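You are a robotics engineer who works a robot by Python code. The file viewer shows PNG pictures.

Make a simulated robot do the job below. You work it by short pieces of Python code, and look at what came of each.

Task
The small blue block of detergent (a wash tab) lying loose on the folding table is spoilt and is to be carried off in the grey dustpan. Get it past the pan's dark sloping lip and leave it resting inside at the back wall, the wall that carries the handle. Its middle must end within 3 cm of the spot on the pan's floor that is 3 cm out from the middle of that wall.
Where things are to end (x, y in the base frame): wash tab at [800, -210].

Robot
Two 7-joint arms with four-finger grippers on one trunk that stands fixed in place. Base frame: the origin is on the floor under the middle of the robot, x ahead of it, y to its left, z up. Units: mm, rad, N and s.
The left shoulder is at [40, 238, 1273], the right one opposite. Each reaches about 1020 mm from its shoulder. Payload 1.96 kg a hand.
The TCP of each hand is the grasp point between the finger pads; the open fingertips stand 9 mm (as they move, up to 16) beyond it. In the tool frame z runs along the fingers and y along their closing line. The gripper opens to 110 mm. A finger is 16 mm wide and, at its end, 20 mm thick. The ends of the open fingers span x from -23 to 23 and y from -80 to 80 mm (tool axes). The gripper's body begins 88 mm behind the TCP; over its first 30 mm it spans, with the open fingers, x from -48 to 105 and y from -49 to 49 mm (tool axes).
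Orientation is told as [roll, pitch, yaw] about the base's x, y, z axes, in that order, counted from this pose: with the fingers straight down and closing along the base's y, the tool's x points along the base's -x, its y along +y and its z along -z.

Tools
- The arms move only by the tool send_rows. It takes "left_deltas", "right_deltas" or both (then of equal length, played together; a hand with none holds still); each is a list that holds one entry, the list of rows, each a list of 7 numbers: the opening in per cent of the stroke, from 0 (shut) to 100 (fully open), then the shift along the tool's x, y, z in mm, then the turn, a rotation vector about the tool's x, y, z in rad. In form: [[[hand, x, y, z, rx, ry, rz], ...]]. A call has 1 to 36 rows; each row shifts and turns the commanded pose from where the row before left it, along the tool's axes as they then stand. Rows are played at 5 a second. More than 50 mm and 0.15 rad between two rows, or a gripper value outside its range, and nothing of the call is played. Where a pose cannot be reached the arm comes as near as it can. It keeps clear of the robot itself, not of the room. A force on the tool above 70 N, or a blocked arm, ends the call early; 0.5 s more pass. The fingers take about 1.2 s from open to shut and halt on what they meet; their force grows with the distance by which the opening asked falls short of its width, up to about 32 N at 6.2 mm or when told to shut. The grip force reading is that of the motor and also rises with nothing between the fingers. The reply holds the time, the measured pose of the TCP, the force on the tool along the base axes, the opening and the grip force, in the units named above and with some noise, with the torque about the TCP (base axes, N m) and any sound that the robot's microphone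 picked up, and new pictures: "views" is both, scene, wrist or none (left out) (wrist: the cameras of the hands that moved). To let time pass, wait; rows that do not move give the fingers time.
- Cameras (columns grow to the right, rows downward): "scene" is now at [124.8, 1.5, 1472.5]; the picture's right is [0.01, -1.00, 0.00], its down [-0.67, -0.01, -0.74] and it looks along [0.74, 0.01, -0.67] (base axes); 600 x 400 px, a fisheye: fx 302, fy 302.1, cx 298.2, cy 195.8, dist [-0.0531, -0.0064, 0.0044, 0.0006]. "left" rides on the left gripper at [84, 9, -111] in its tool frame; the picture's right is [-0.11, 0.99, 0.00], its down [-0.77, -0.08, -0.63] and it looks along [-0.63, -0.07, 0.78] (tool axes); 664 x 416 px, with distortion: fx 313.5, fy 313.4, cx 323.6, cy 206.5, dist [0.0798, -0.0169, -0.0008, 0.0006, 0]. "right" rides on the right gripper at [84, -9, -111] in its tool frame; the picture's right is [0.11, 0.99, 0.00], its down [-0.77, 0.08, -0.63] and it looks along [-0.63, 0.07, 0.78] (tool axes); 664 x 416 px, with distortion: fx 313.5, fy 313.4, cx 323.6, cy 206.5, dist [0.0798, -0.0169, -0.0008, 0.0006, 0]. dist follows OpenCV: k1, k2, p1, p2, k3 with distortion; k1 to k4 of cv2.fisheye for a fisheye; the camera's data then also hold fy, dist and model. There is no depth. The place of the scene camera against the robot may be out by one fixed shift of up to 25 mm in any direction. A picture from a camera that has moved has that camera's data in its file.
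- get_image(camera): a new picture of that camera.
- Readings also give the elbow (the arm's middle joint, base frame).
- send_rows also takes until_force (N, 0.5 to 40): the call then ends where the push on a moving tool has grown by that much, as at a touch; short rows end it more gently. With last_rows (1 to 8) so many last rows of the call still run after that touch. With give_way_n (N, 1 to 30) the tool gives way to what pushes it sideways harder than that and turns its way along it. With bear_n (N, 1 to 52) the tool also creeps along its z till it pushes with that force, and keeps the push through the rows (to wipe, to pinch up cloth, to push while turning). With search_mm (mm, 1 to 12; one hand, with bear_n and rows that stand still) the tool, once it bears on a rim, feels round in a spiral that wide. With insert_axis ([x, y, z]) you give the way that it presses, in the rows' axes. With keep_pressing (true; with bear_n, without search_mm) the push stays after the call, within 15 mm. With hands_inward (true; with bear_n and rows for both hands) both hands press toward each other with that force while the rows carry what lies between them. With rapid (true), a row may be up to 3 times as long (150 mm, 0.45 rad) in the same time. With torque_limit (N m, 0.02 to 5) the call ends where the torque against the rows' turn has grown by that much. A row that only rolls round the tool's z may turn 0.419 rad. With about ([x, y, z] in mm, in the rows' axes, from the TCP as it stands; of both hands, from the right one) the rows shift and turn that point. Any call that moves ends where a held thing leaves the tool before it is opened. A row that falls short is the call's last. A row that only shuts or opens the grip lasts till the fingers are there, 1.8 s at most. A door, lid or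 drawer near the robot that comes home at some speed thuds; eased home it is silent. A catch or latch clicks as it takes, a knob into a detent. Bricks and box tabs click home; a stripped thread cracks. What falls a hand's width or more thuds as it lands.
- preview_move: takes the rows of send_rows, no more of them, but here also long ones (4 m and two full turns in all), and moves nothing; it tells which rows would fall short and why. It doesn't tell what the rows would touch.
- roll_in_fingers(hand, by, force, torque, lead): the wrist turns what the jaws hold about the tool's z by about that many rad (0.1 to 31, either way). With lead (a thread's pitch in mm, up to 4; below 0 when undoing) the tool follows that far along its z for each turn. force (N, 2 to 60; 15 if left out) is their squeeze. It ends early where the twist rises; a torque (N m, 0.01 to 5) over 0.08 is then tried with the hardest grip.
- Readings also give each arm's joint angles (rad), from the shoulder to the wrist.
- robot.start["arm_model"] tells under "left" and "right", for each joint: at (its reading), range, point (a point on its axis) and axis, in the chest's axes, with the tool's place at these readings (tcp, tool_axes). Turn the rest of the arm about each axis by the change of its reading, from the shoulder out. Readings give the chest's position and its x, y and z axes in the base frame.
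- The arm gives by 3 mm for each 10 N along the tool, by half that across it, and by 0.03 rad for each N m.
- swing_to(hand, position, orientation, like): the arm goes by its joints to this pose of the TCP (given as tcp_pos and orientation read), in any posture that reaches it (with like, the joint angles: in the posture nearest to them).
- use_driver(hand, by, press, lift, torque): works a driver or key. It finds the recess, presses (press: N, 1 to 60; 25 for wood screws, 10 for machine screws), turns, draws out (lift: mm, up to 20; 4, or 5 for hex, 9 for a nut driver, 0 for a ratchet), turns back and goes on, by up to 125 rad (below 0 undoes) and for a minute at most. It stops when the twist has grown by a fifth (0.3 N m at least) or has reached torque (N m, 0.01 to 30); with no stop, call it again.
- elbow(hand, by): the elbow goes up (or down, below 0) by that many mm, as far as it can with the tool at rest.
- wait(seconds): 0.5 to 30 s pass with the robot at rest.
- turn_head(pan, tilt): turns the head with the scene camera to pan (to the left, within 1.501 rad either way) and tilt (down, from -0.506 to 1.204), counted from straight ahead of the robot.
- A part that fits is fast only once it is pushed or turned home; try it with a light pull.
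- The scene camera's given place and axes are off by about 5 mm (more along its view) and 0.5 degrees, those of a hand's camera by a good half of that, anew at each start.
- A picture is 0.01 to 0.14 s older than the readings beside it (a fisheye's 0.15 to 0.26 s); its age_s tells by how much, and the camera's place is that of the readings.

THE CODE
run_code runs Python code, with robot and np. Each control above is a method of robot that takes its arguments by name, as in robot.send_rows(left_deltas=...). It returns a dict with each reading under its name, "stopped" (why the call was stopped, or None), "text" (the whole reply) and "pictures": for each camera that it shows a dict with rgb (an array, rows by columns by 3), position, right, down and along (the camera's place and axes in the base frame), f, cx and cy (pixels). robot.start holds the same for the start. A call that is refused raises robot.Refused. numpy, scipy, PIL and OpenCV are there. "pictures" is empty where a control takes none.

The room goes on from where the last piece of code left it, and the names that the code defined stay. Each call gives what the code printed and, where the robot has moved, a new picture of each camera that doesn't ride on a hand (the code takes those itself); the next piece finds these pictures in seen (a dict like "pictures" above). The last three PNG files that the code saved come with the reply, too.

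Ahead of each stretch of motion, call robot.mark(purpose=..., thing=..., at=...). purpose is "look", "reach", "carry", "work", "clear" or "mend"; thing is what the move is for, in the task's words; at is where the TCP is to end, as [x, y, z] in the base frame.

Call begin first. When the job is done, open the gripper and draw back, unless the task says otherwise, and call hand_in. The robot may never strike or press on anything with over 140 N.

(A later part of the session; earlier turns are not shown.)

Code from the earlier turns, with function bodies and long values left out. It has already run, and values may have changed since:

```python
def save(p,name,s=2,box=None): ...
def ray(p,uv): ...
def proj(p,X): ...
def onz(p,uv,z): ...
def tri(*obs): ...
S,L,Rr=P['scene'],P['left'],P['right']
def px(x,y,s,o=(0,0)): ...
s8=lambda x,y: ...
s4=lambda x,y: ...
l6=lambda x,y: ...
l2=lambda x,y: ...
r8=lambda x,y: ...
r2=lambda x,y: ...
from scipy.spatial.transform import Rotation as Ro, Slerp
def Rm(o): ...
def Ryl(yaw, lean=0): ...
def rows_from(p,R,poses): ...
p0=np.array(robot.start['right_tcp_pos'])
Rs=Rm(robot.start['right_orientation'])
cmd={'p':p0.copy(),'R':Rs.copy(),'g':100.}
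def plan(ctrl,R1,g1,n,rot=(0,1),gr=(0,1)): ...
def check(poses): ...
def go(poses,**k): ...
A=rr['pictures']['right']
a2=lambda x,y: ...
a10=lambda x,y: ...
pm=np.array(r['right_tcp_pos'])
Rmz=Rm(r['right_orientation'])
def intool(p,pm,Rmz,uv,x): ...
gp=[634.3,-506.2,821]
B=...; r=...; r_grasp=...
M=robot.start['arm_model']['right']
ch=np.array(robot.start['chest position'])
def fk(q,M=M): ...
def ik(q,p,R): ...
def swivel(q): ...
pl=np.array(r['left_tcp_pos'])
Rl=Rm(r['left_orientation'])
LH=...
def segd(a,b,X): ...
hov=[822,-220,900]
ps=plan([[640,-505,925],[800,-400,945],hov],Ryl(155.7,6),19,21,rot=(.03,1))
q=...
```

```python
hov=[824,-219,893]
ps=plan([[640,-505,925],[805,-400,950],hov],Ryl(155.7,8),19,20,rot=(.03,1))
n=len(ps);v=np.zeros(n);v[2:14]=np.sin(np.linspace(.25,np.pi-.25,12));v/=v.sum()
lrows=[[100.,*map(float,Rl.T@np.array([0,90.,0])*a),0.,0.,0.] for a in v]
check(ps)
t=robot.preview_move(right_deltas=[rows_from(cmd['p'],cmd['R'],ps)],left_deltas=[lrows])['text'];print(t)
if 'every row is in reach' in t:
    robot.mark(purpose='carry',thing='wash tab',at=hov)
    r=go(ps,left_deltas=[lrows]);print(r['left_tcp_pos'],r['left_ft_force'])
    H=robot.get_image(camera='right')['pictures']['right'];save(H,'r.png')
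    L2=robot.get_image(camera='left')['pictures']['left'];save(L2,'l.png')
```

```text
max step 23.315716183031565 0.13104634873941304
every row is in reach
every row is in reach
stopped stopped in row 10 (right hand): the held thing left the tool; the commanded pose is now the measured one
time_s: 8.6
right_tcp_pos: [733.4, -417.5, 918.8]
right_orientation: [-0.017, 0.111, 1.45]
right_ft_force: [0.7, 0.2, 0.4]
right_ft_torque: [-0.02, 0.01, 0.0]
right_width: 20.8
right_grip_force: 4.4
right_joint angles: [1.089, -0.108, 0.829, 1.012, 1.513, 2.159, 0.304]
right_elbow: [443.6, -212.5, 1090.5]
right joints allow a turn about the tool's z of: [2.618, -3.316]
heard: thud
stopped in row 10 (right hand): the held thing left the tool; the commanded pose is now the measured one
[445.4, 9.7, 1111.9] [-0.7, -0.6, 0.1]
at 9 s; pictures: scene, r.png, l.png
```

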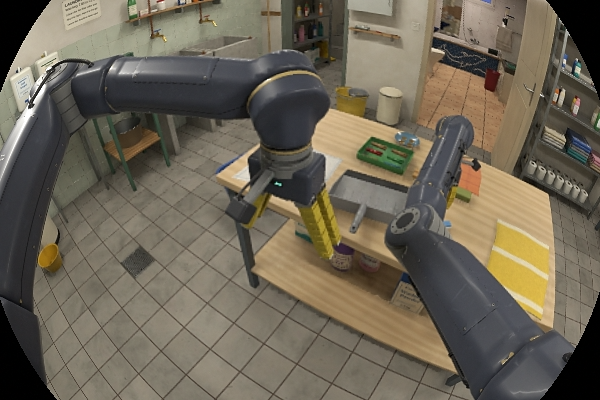

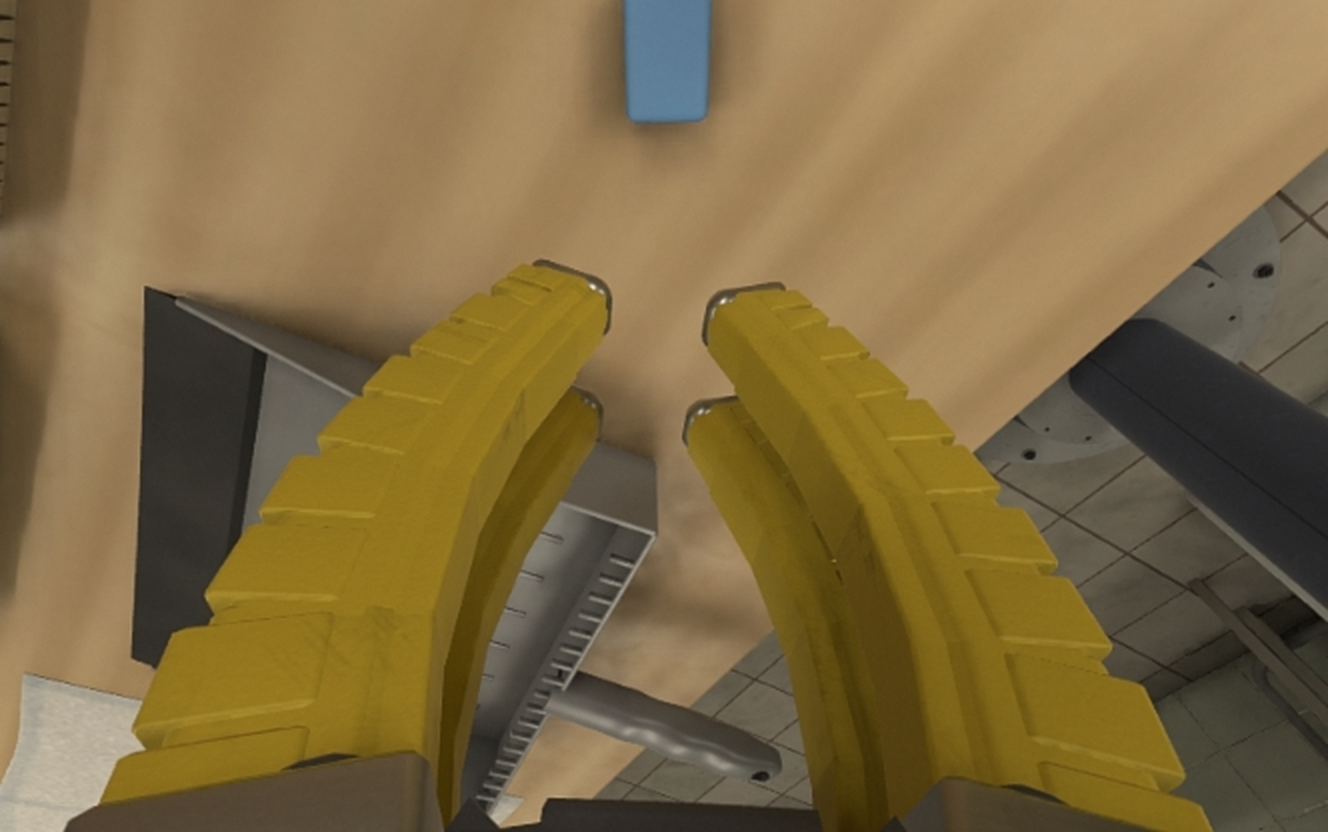

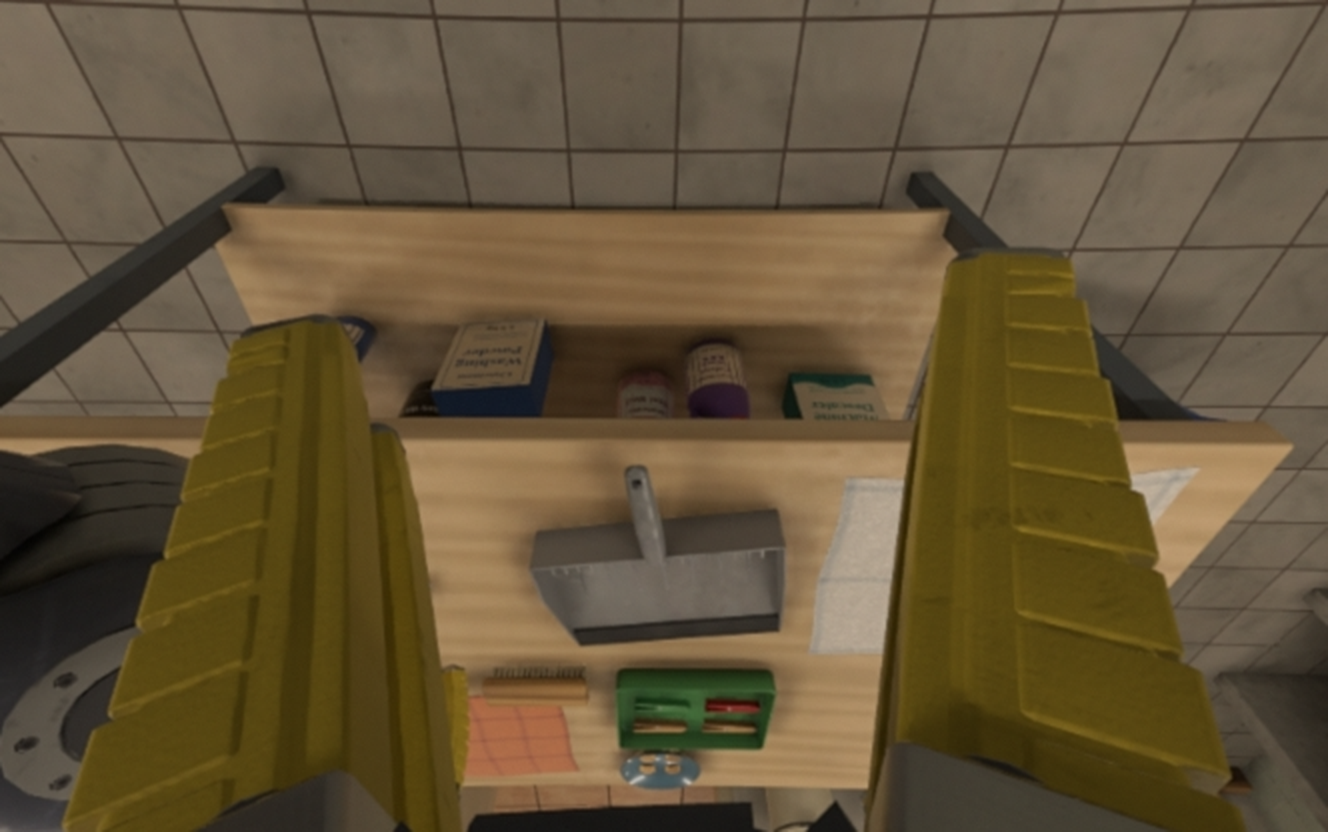

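```python
r_H=r
H=robot.get_image(camera='right')['pictures']['right']
S2=robot.get_image(camera='scene')['pictures']['scene']
save(B,'b.png',7,(250,120,410,240))
save(H,'r.png',7,(260,0,420,100))
save(S2,'s.png',7,(320,150,490,260))
```

```text
at 9 s; pictures: b.png, r.png, s.png
```

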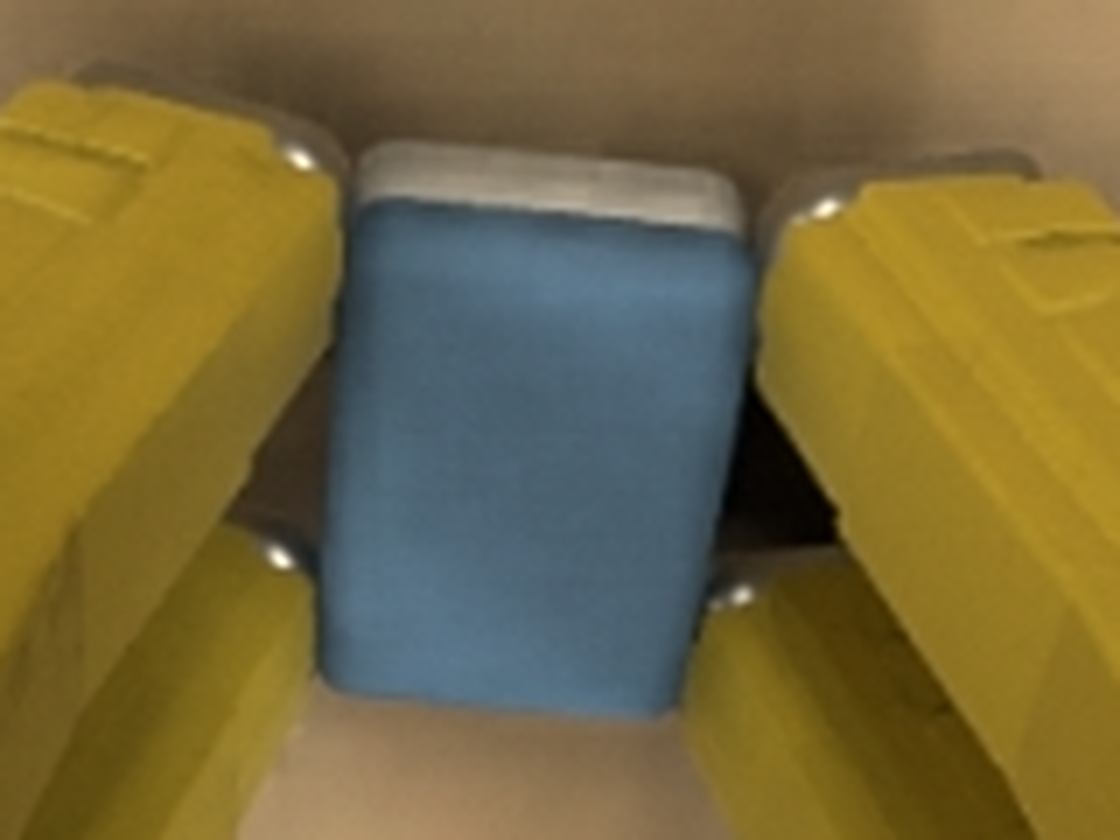

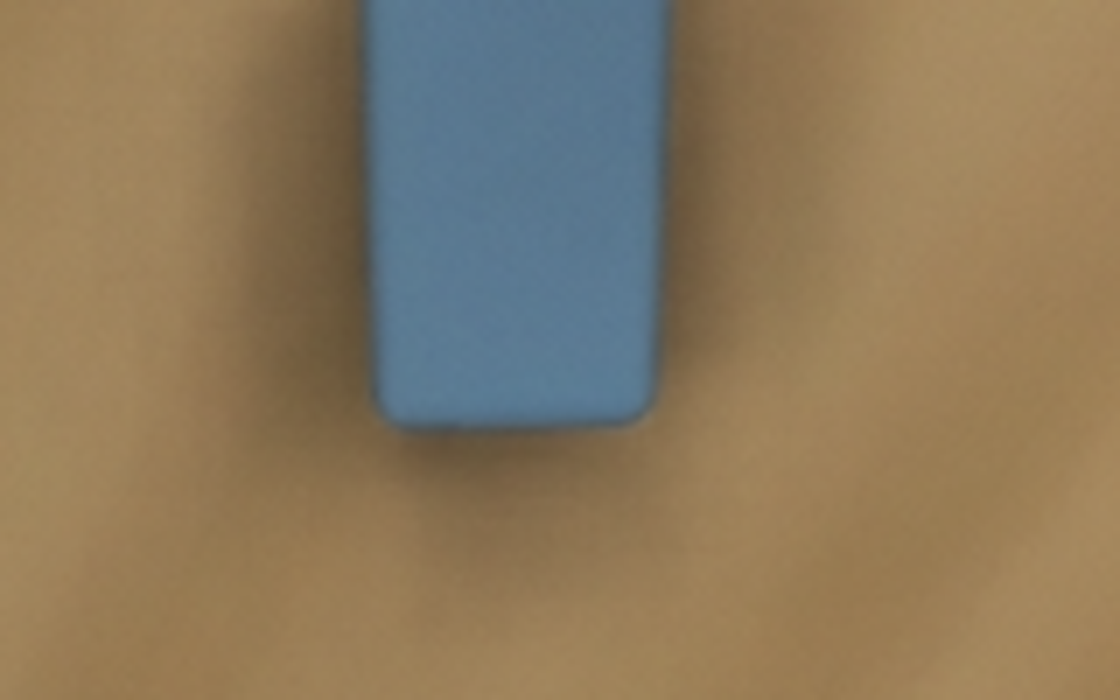

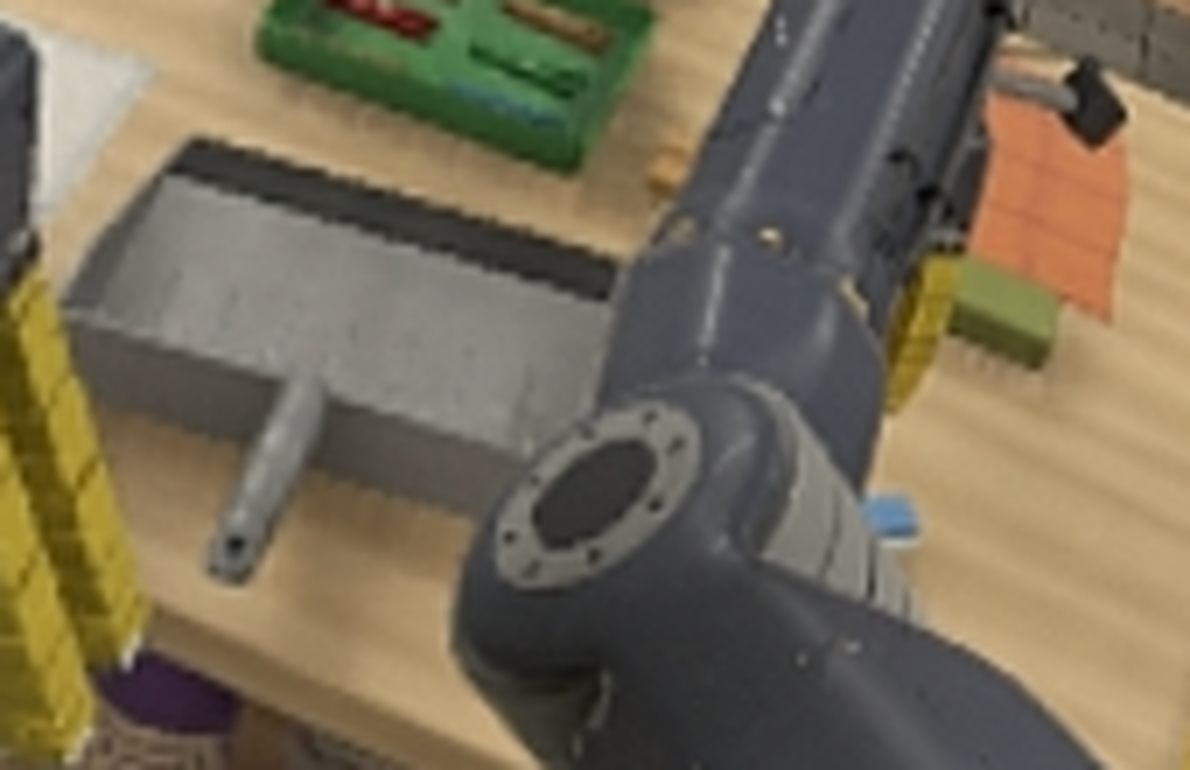

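```python
h7=lambda x,y:(H,px(x,y,7,(260,0)))
h2=lambda x,y:(H,px(x,y,2))
b7=lambda x,y:(B,px(x,y,7,(250,120)))
s7=lambda x,y:(S2,px(x,y,7,(320,150)))
m2=lambda x,y:(L2,px(x,y,2))
for zt in (808,812,816):
    T=np.array([onz(*h7(*q),zt) for q in [(362,0),(672,0),(659,427),(371,435)]]);print(zt,T[:,:2].ravel())
    print([(round(np.linalg.norm(T[(i+1)%4]-T[i]),1),round(np.degrees(np.arctan2(*(T[(i+1)%4]-T[i])[1::-1])),1)) for i in range(4)])
    T=np.array([onz(*b7(*q),zt) for q in [(343,250),(756,280),(682,720),(316,690)]]);print('B',T.mean(0))
    print([(round(np.linalg.norm(T[(i+1)%4]-T[i]),1),round(np.degrees(np.arctan2(*(T[(i+1)%4]-T[i])[1::-1])),1)) for i in range(4)])
pg=np.array(r_grasp['right_tcp_pos']);Rg=Rm(r_grasp['right_orientation'])
print('far edge',tri(b7(499,706),a10(377,787)),'near bottom',tri(b7(555,152),a10(425,152)),'blue/white',tri(b7(555,210),a10(425,197)))
for x in (14,18,22): print(x,[intool(B,pg,Rg,b7(*q)[1],x) for q in [(555,152),(555,210),(555,262)]])
print('finger', [intool(B,pg,Rg,b7(*q)[1],x) for q,x in [((345,170),23),((340,210),23),((333,345),7),((312,570),-7),((312,680),-23),((790,225),23),((757,385),7),((705,610),-7),((687,710),-23)]])
print('lipR',tri(h2(146,286),l6(234,697)),tri(h2(146,286),a2(512,764)),tri(h2(146,286),r8(492,816)))
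print('lipL',tri(h2(132,657),l6(853,651)))
print('back bottom R',tri(h2(657,463),l6(122,335)))
print('back top R',tri(h2(658,533),l6(114,447)))
print('hole',tri(h2(761,776),l6(468,169)))
print('root',tri(h2(553,700),l6(503,430)))
save(H,'r.png',6,(220,210,410,416))
```

```text
808 [ 739.075 -488.967  712.403 -488.457  712.128 -455.856  739.544 -455.666]
[(np.float64(26.7), np.float64(178.9)), (np.float64(32.6), np.float64(90.5)), (np.float64(27.4), np.float64(0.4)), (np.float64(33.3), np.float64(-90.8))]
B [ 634.553 -501.73   808.   ]
[(np.float64(26.7), np.float64(120.3)), (np.float64(36.1), np.float64(30.0)), (np.float64(27.2), np.float64(-61.1)), (np.float64(35.4), np.float64(-150.7))]
812 [ 738.922 -488.964  712.711 -488.463  712.441 -456.426  739.382 -456.239]
[(np.float64(26.2), np.float64(178.9)), (np.float64(32.0), np.float64(90.5)), (np.float64(26.9), np.float64(0.4)), (np.float64(32.7), np.float64(-90.8))]
B [ 632.545 -503.203  812.   ]
[(np.float64(25.9), np.float64(120.3)), (np.float64(35.0), np.float64(30.0)), (np.float64(26.3), np.float64(-61.1)), (np.float64(34.3), np.float64(-150.7))]
816 [ 738.768 -488.961  713.019 -488.469  712.753 -456.995  739.221 -456.812]
[(np.float64(25.8), np.float64(178.9)), (np.float64(31.5), np.float64(90.5)), (np.float64(26.5), np.float64(0.4)), (np.float64(32.2), np.float64(-90.8))]
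B [ 630.537 -504.676  816.   ]
[(np.float64(25.1), np.float64(120.3)), (np.float64(33.9), np.float64(30.0)), (np.float64(25.5), np.float64(-61.1)), (np.float64(33.2), np.float64(-150.7))]
far edge (array([ 649.3, -494.8,  810.6]), [1.1, 1.1]) near bottom (array([ 616.7, -513.1,  798.1]), [1.3, 1.3]) blue/white (array([ 617.1, -513. ,  806.5]), [1.2, 1.2])
14 [array([14.   ,  3.421, 29.037]), array([14.   ,  3.323, 20.751]), array([14.   ,  3.242, 13.873])]
18 [array([18.   ,  2.851, 21.223]), array([18.   ,  2.758, 13.398]), array([18.   ,  2.681,  6.904])]
22 [array([22.   ,  2.281, 13.409]), array([22.   ,  2.194,  6.046]), array([22.   ,  2.121, -0.065])]
finger [array([ 23.   , -10.444,   6.548]), array([ 23.   , -10.438,   1.733]), array([  7.   , -10.695,  12.51 ]), array([ -7.   , -10.945,   6.17 ]), array([-23.   , -10.683,  13.171]), array([23.   , 16.141,  5.098]), array([ 7.   , 17.643, 12.385]), array([-7.   , 15.968,  5.452]), array([-23.   ,  17.705,  13.25 ])]
lipR (array([ 928.7, -396.6,  800. ]), [0.4, 0.4]) (array([ 926.7, -396. ,  801.2]), [1.3, 1.3]) (array([ 929.6, -396.4,  798.3]), [0.2, 0.2])
lipL (array([1030. , -175.3,  800.3]), [0.6, 0.6])
back bottom R (array([ 731. , -308. ,  801.5]), [1.0, 1.0])
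back top R (array([ 731.2, -306.6,  847.7]), [1.4, 1.4])
hole (array([ 678.6, -150. ,  860.1]), [0.5, 0.5])
root (array([ 784.5, -198.6,  850.9]), [1.8, 1.8])
at 9 s; pictures: r.png
```

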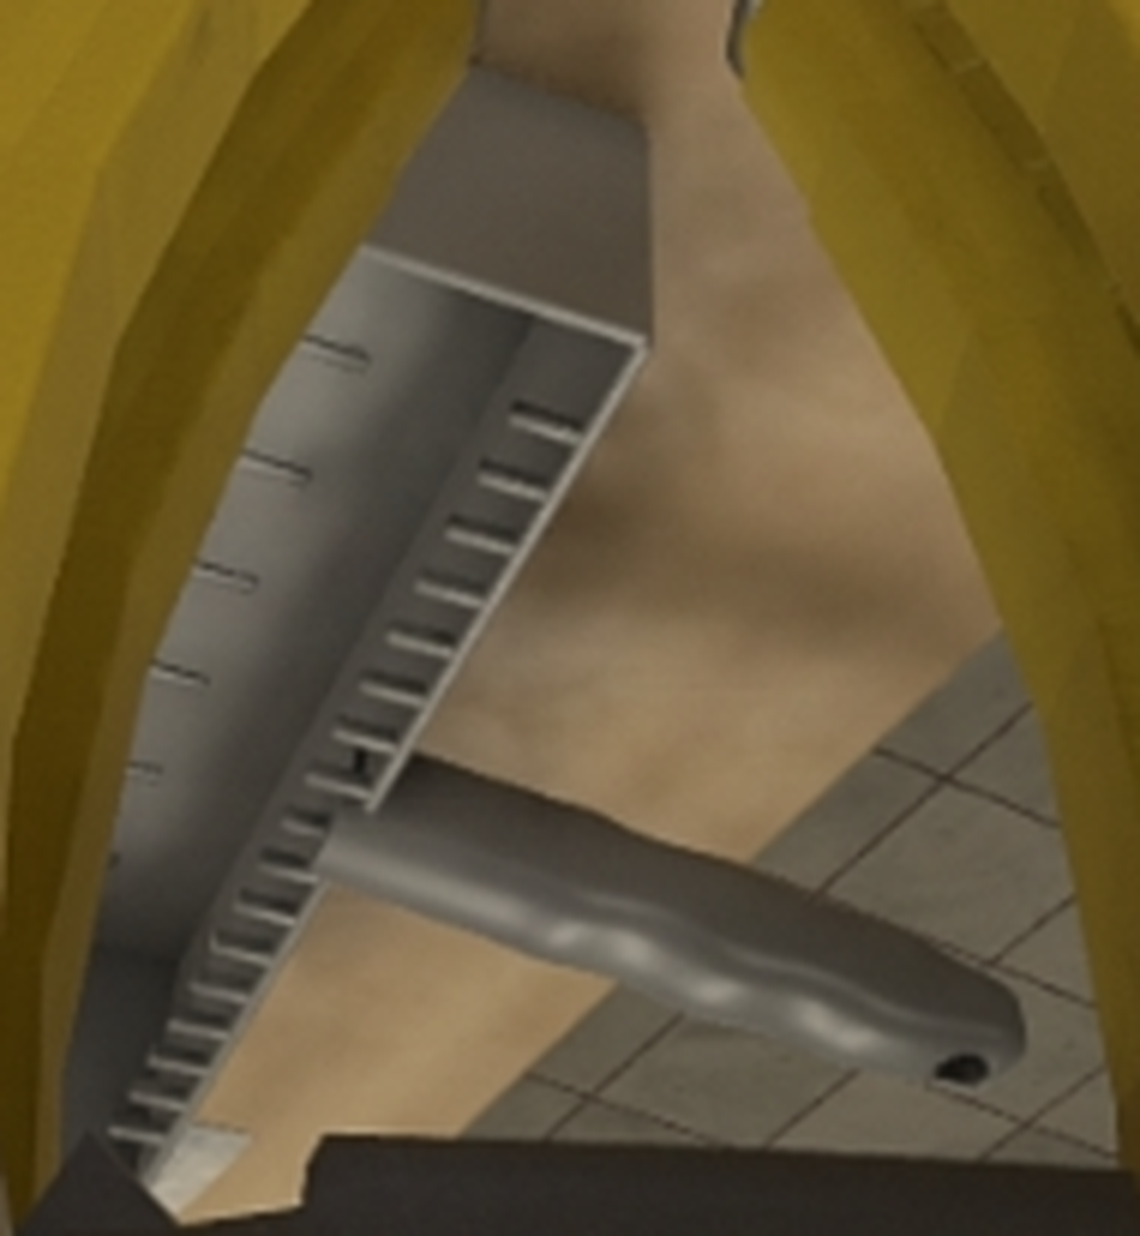

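```python
h6=lambda x,y:(H,px(x,y,6,(220,210)))
mb=np.array([782.5,-197,800]);u=np.array([np.cos(np.radians(-24.3)),np.sin(np.radians(-24.3)),0]);wv=np.array([-u[1],u[0],0])
print('teeth',[round(float((onz(*h6(*q),845)-mb)@u),1) for q in [(512,415),(580,437),(388,638),(448,657),(592,437)]])
cmd['g']=19.
pre=[729,-490.5,836]
ps=plan([[730,-488,905],pre],Ryl(90,4),42,8,gr=(0,.4))
if check(ps):
    robot.mark(purpose='mend',thing='wash tab',at=[729,-490,817])
    r=go(ps)
    A2=robot.get_image(camera='right')['pictures']['right'];save(A2,'r.png');save(A2,'b.png',7,(250,100,410,240))
```

```text
teeth [9.7, -0.9, 9.7, -0.4, -2.5]
max step 22.348795558859877 0.023573010326163345
every row is in reach
stopped None
time_s: 10.8
right_tcp_pos: [729.4, -490.8, 835.7]
right_orientation: [0.002, 0.073, 1.568]
right_ft_force: [0.0, 0.1, 0.2]
right_ft_torque: [-0.01, 0.01, 0.05]
right_width: 47.0
right_grip_force: 3.7
right_joint angles: [1.068, 0.066, 0.906, 0.737, 1.742, 1.888, 0.356]
right_elbow: [436.2, -289.6, 1076.7]
right joints allow a turn about the tool's z of: [2.618, -3.665]
at 11 s; pictures: scene, r.png, b.png
```

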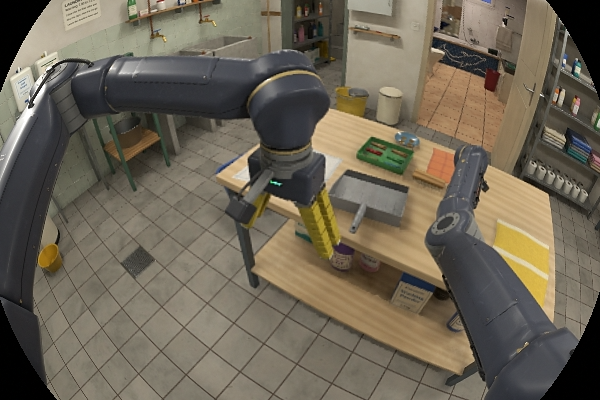

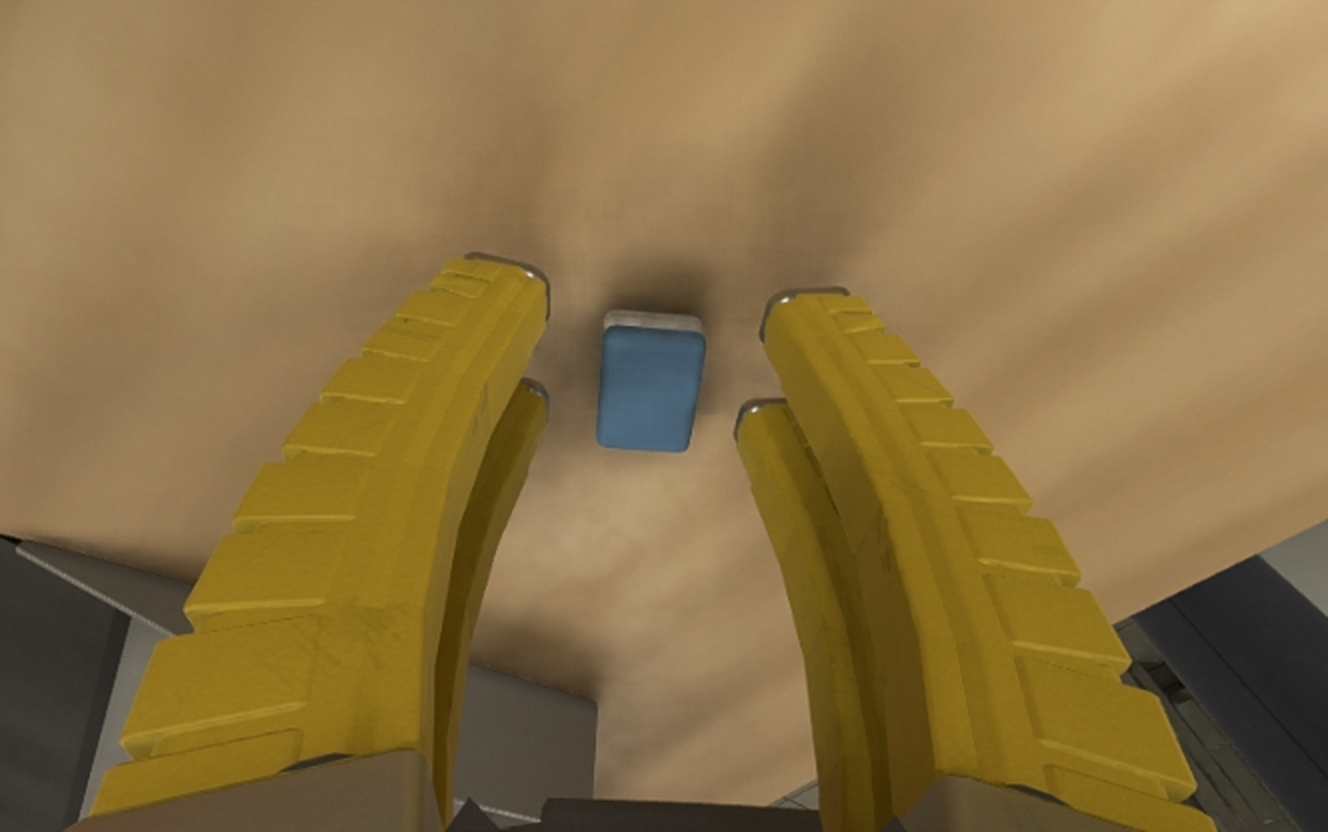

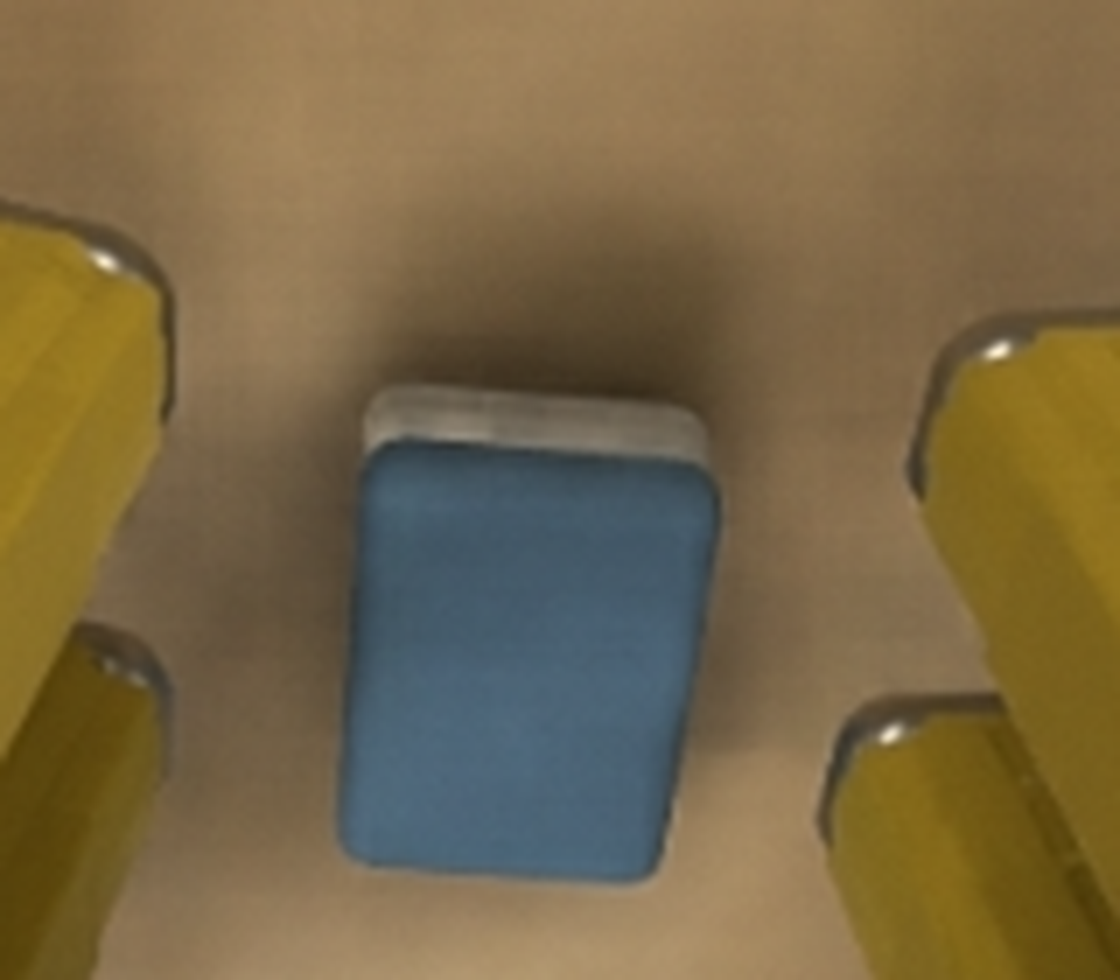

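```python
c7=lambda x,y:(A2,px(x,y,7,(250,100)))
pm=np.array(r['right_tcp_pos']);Q=Rm(r['right_orientation'])
print(tri(c7(498,877),h7(515,430)))
for zt in (810,812,814):
    T=np.array([onz(*c7(*q),zt) for q in [(358,482),(724,510),(660,886),(335,866)]]);print(T.mean(0),Q.T@(T.mean(0)-pm))
    print([(round(float(np.linalg.norm(T[(i+1)%4]-T[i])),1),round(float(np.degrees(np.arctan2(*(T[(i+1)%4]-T[i])[1::-1]))),1)) for i in range(4)])
print(onz(*c7(540,392),798))
print([intool(A2,pm,Q,c7(*q)[1],x) for q,x in [((176,360),15),((918,425),15),((172,730),-15),((828,780),-15)]])
```

```text
(array([ 725.9, -456.7,  813.6]), [0.0, 0.0])
[ 725.761 -471.753  810.   ] [-20.86    3.644  24.25 ]
[(27.0, -179.3), (35.5, 90.4), (27.0, 1.0), (35.6, -89.6)]
[ 725.914 -473.066  812.   ] [-19.405   3.491  22.351]
[(26.6, -179.3), (35.0, 90.4), (26.6, 1.0), (35.1, -89.6)]
[ 726.067 -474.379  814.   ] [-17.95    3.338  20.452]
[(26.2, -179.3), (34.5, 90.4), (26.2, 1.0), (34.6, -89.6)]
[ 726.1   -492.125  798.   ]
[array([ 15.   , -21.273,   8.389]), array([15.   , 25.078,  8.925]), array([-15.   , -21.496,   9.456]), array([-15.   ,  25.401,   9.932])]
at 11 s; pictures: none, as the robot has not moved
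```

```python
Q=Ryl(90.4,3.5)
ps=plan([[727.5,-489,823]],Q,40,3)+[(40,np.array([727.5,-489,z]),Q) for z in np.arange(821.3,808,-1.5)]
robot.mark(purpose='mend',thing='wash tab',at=[727.5,-489,816])
r=go(ps,until_force=2.5)
A3=robot.get_image(camera='right')['pictures']['right'];save(A3,'b.png',6,(240,110,430,260))
```

```text
stopped stopped in row 9 (right hand): the force on the tool changed by as much as was asked; the commanded pose now lies on the row's line, as far along as the tool got
time_s: 13.2
right_tcp_pos: [727.5, -489.3, 816.7]
right_orientation: [0.002, 0.062, 1.574]
right_ft_force: [0.4, 0.1, -0.1]
right_ft_torque: [0.02, -0.02, 0.0]
right_width: 42.3
right_grip_force: 3.2
right_joint angles: [1.059, 0.079, 0.922, 0.689, 1.775, 1.834, 0.391]
right_elbow: [431.9, -298.8, 1075.9]
right joints allow a turn about the tool's z of: [2.618, -3.491]
stopped in row 9 (right hand): the force on the tool changed by as much as was asked; the commanded pose now lies on the row's line, as far along as the tool got
at 13 s; pictures: scene, b.png
```

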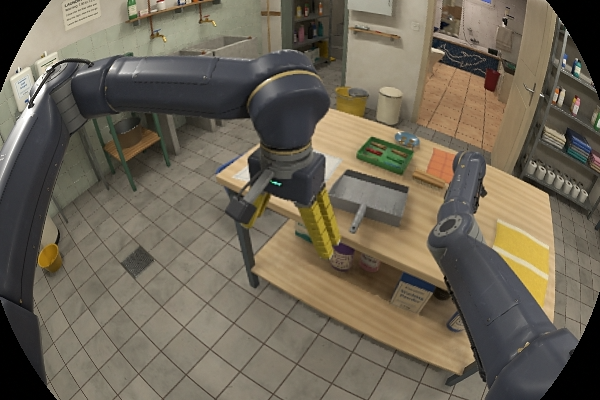

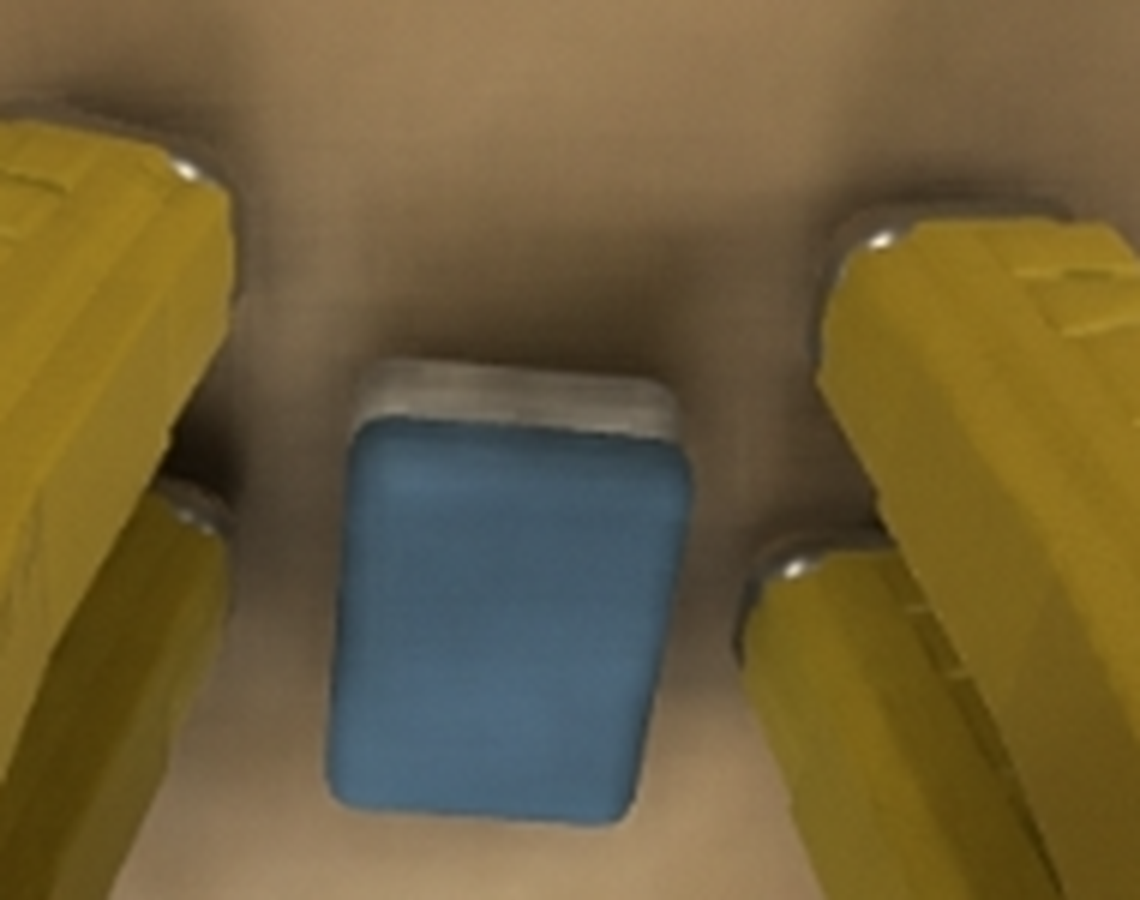

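```python
robot.mark(purpose='mend',thing='wash tab',at=[727.5,-489,816])
pz=cmd['p']+[0,0,-.6]
r=go([(34,pz,cmd['R']),(16,pz,cmd['R'])])
r_grasp=r
B2=robot.get_image(camera='right')['pictures']['right'];save(B2,'b.png',6,(240,110,430,260))
```

```text
stopped None
time_s: 14.4
right_tcp_pos: [726.9, -490.0, 816.8]
right_orientation: [0.002, 0.06, 1.578]
right_ft_force: [-2.6, -0.9, 4.2]
right_ft_torque: [0.06, 0.01, 0.04]
right_width: 25.0
right_grip_force: 20.8
right_joint angles: [1.059, 0.079, 0.922, 0.693, 1.773, 1.838, 0.382]
right_elbow: [431.9, -298.8, 1075.9]
right joints allow a turn about the tool's z of: [2.618, -3.491]
at 14 s; pictures: scene, b.png
```

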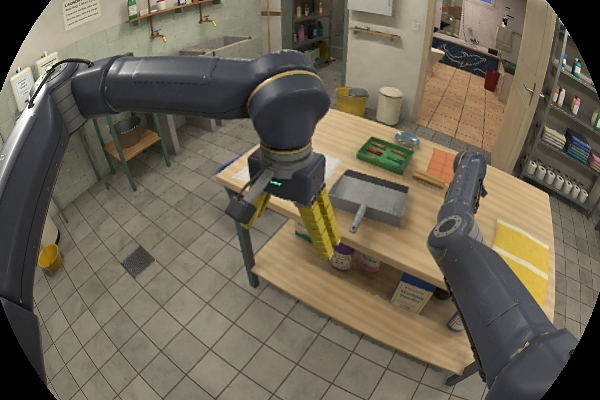

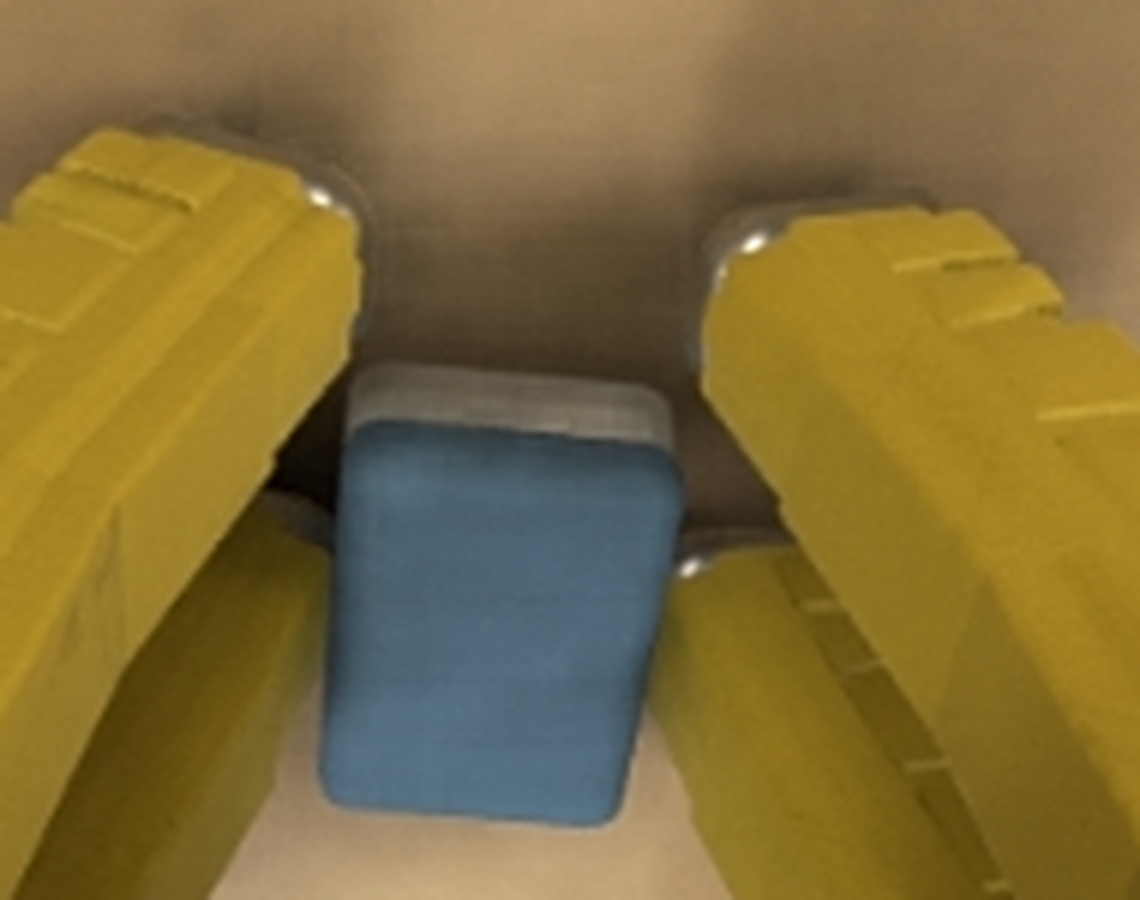

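```python
hov=[825,-217,862]
ps=plan([[728,-490,900],[800,-390,900],[822,-250,915],hov],Ryl(155.7,10),16,18,rot=(.05,.92))
for g,p,Q in ps: print(p.round(), round(float((p-mb)@wv)), round(float((p-mb)@u)))
if check(ps):
    robot.mark(purpose='carry',thing='wash tab',at=[823.5,-215.5,822])
    r=go(ps[:3])
    B3=robot.get_image(camera='right')['pictures']['right'];save(B3,'b.png',6,(240,110,430,260))
```

```text
[ 728. -489.  821.] -289 70
[ 729. -488.  834.] -287 71
[ 734. -480.  851.] -278 72
[ 742. -467.  867.] -263 74
[ 751. -450.  877.] -244 76
[ 760. -432.  885.] -223 76
[ 769. -412.  890.] -202 77
[ 778. -392.  894.] -180 76
[ 786. -372.  896.] -158 75
[ 793. -351.  898.] -136 73
[ 800. -330.  898.] -114 71
[ 806. -309.  897.] -92 68
[ 812. -288.  895.] -71 64
[ 817. -267.  891.] -49 60
[ 821. -246.  884.] -29 55
[ 824. -229.  875.] -12 51
[ 825. -220.  866.] -4 48
[ 825. -217.  862.] -1 47
max step 22.0521783113573 0.08573100536393305
every row is in reach
stopped None
time_s: 15.5
right_tcp_pos: [731.4, -480.2, 851.5]
right_orientation: [-0.002, 0.071, 1.659]
right_ft_force: [-0.1, 0.0, -0.4]
right_ft_torque: [0.04, 0.0, 0.0]
right_width: 23.3
right_grip_force: 27.1
right_joint angles: [1.077, 0.04, 0.899, 0.784, 1.717, 1.932, 0.234]
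right_elbow: [438.5, -285.1, 1082.4]
right joints allow a turn about the tool's z of: [2.618, -3.316]
at 15 s; pictures: scene, b.png
```

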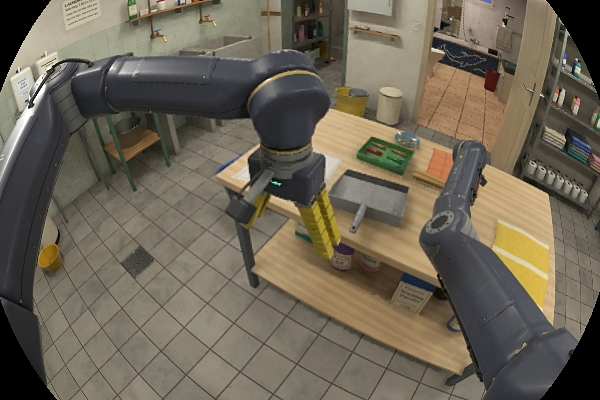

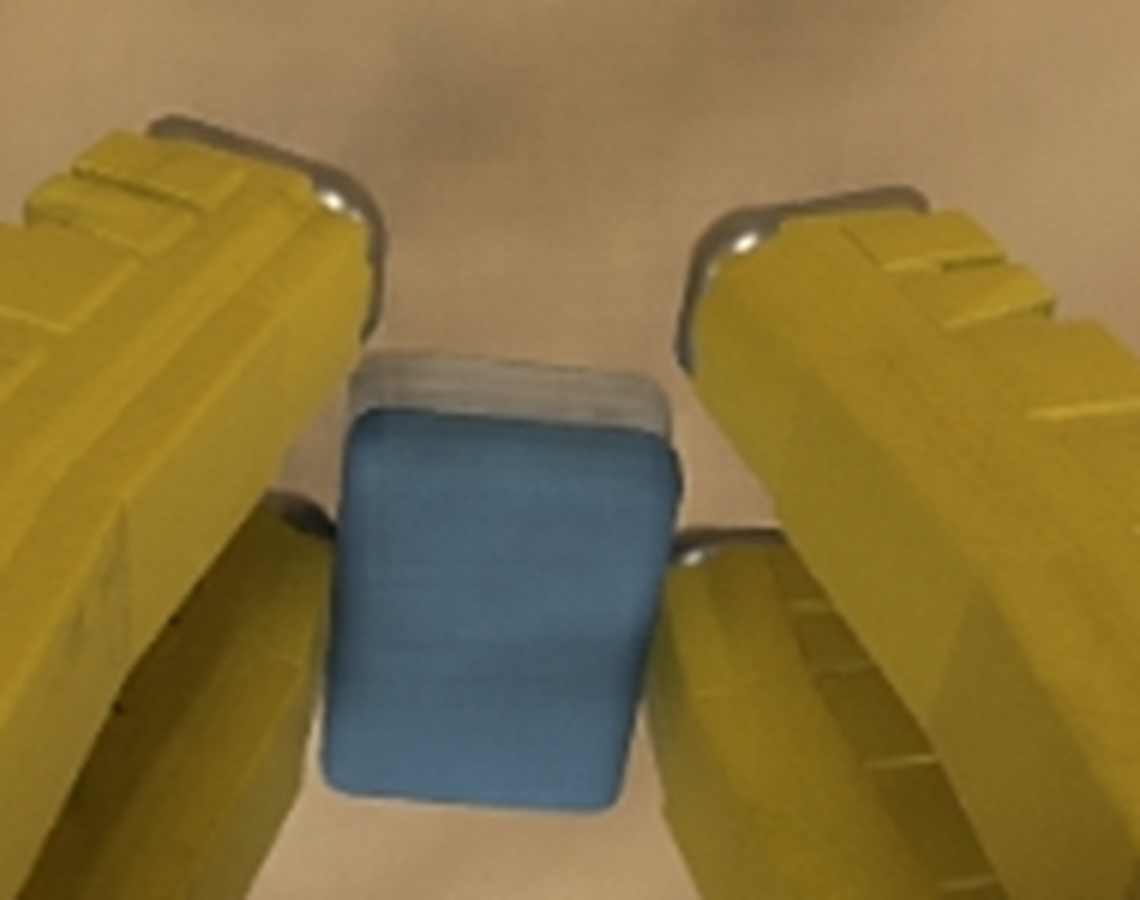

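```python
def blue(p):
    a=p['rgb'].astype(int);m=(a[...,2]-a[...,0]>20);m[:130]=0;m[300:]=0;m[:,:270]=0;m[:,390:]=0
    y,x=np.nonzero(m);return len(x),round(x.mean(),2),round(y.mean(),2)
print(blue(B2),blue(B3))
for i in range(6):
    q=robot.get_image(camera='right');print(q.get('time_s'),blue(q['pictures']['right']))
```

```text
(3053, np.float64(321.68), np.float64(214.6)) (3058, np.float64(321.9), np.float64(211.52))
None (3064, np.float64(321.89), np.float64(211.49))
None (3055, np.float64(321.89), np.float64(211.54))
None (2988, np.float64(321.93), np.float64(211.9))
None (3045, np.float64(321.88), np.float64(211.58))
None (3023, np.float64(321.88), np.float64(211.68))
None (3054, np.float64(321.92), np.float64(211.51))
at 15 s; pictures: none, as the robot has not moved
```

```python
robot.mark(purpose='carry',thing='wash tab',at=[823.5,-215.5,822])
r=go(ps[3:])
H2=robot.get_image(camera='right')['pictures']['right'];save(H2,'r.png');print(blue(H2))
```

```text
stopped None
time_s: 18.9
right_tcp_pos: [823.5, -215.8, 863.3]
right_orientation: [-0.006, 0.178, 2.717]
right_ft_force: [0.7, 1.1, 0.0]
right_ft_torque: [-0.03, -0.05, 0.04]
right_width: 23.3
right_grip_force: 27.2
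right_joint angles: [1.138, -0.241, 0.784, 0.613, 1.812, 1.667, -0.276]
right_elbow: [447.6, -155.1, 1112.4]
right joints allow a turn about the tool's z of: [3.142, -2.793]
(2473, np.float64(320.9), np.float64(214.55))
at 19 s; pictures: scene, r.png
```

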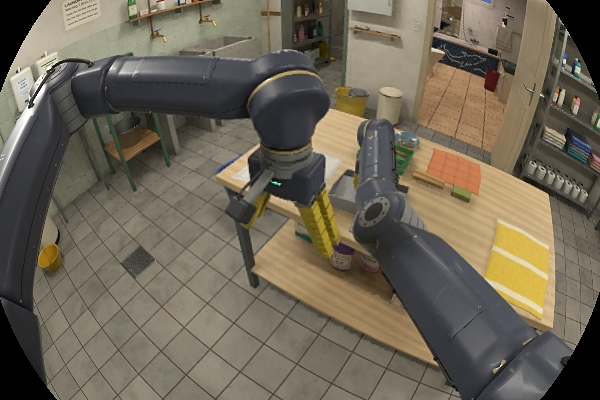

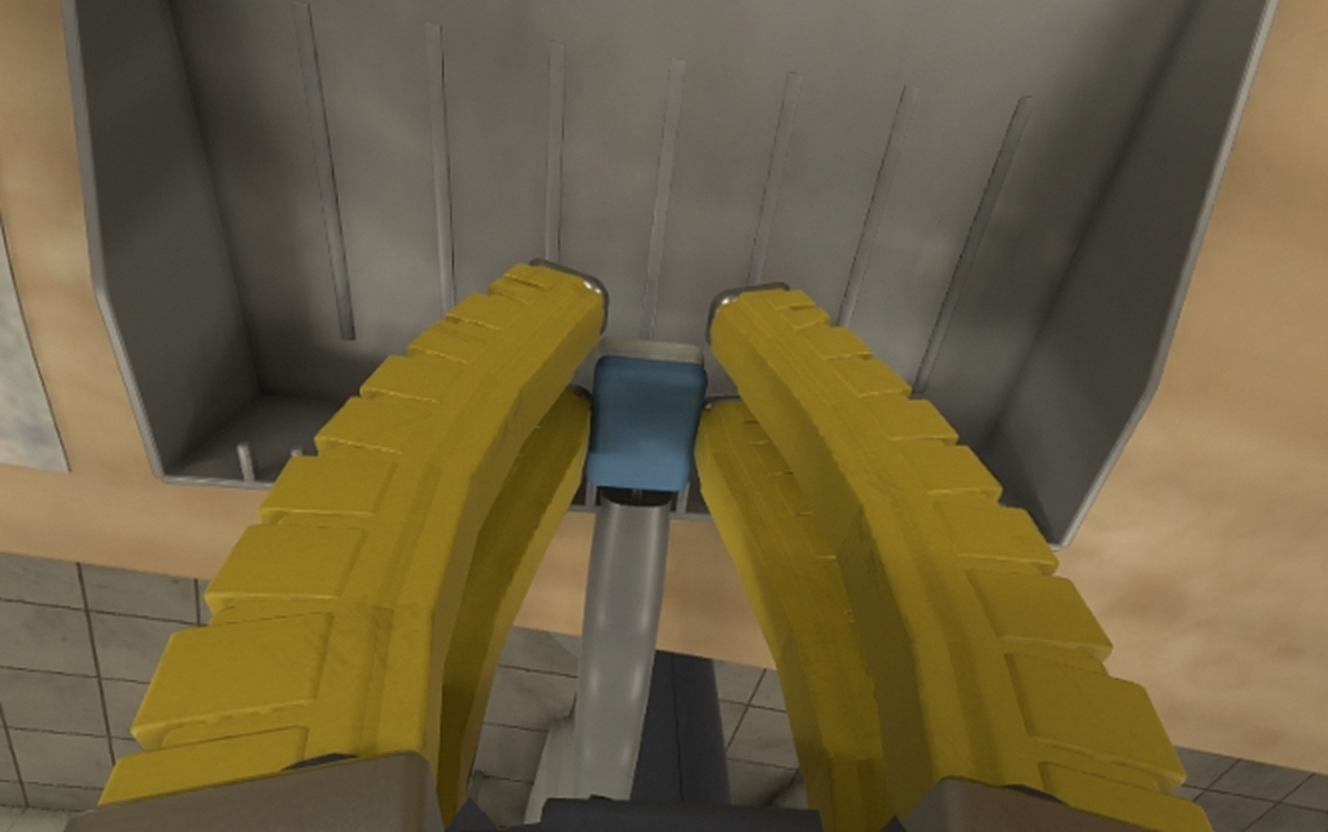

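```python
g2=lambda x,y:(H2,px(x,y,2))
def uv(X): X=np.array(X)-mb;return np.array([X@u,X@wv,X[2]]).round(1)
print('top corners',[(uv(t[0]),t) for t in (tri(g2(158,481),l6(909,380)),tri(g2(1067,548),h2(658,533)))])
print('floor corner',uv(onz(*g2(262,392),802)),uv(onz(*g2(978,458),802)))
print('teeth',[uv(onz(*g2(*q),845)) for q in [(243,444),(592,484),(685,483)]])
pm=np.array(r['right_tcp_pos']);Q=Rm(r['right_orientation'])
pg=np.array(r_grasp['right_tcp_pos']);Rg=Rm(r_grasp['right_orientation'])
for n,X in dict(centre=[726,-474.3,806],endtop=[726,-456.3,813],endbot=[726,-456.3,799],otherbot=[726,-492.3,799]).items():
    t=Rg.T@(np.array(X)-pg)+[0,0,1.2];print(n,t,uv(pm+Q@t),pm+Q@t)
print('tcp',uv(pm))
```

```text
top corners [(array([ -0.3, 120.2,  48.4]), (array([831.7, -87.3, 848.4]), [1.4, 1.4])), (array([  -1. , -123.2,   47.8]), (array([ 730.9, -308.9,  847.8]), [1.2, 1.2]))]
floor corner [  1.7 116.9   2. ] [   0.3 -120.7    2. ]
teeth [array([10.8, 98.5, 45. ]), array([ 6.5, 10.1, 45. ]), array([  9.3, -15.1,  45. ])]
centre [-16.325   0.767  11.04 ] [31.  -1.  49.5] [ 810.352 -210.625  849.539]
endtop [-33.873   0.654   2.973] [12.3 -0.9 54.4] [ 793.341 -202.863  854.372]
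endbot [-34.712   0.626  16.948] [13.9 -0.8 40.5] [ 794.889 -203.44   840.47 ]
otherbot [ 1.222  0.881 19.107] [49.7 -1.  44.7] [ 827.364 -218.388  844.706]
tcp [45.1 -0.3 63.3]
at 19 s; pictures: none, as the robot has not moved
```

```python
c=cmd['p'].copy();Q=cmd['R']
ps=[(16,c+u*a+[0,0,-d],Q) for a,d in [(1.5,4),(2,9),(2,14),(1.5,19),(.5,24),(0,29),(-.5,33),(-.5,35.5),(-.5,37),(-.5,38.5),(-.5,40),(-.5,41.5),(-.5,43),(-.5,44.5)]]
if check(ps):
    robot.mark(purpose='carry',thing='wash tab',at=[823,-215.5,823])
    r=go(ps,until_force=2.5)
    H3=robot.get_image(camera='right')['pictures']['right'];save(H3,'r.png')
```

```text
max step 5.0990195135927925 0.0
every row is in reach
stopped stopped in row 11 (right hand): the force on the tool changed by as much as was asked; the commanded pose now lies on the row's line, as far along as the tool got
time_s: 21.6
right_tcp_pos: [823.0, -216.2, 825.7]
right_orientation: [-0.002, 0.172, 2.72]
right_ft_force: [0.9, 0.1, 0.7]
right_ft_torque: [0.02, -0.01, -0.02]
right_width: 23.9
right_grip_force: 27.3
right_joint angles: [1.148, -0.187, 0.801, 0.438, 1.848, 1.531, -0.147]
right_elbow: [448.6, -178.1, 1113.8]
right joints allow a turn about the tool's z of: [3.142, -2.793]
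stopped in row 11 (right hand): the force on the tool changed by as much as was asked; the commanded pose now lies on the row's line, as far along as the tool got
at 22 s; pictures: scene, r.png
```

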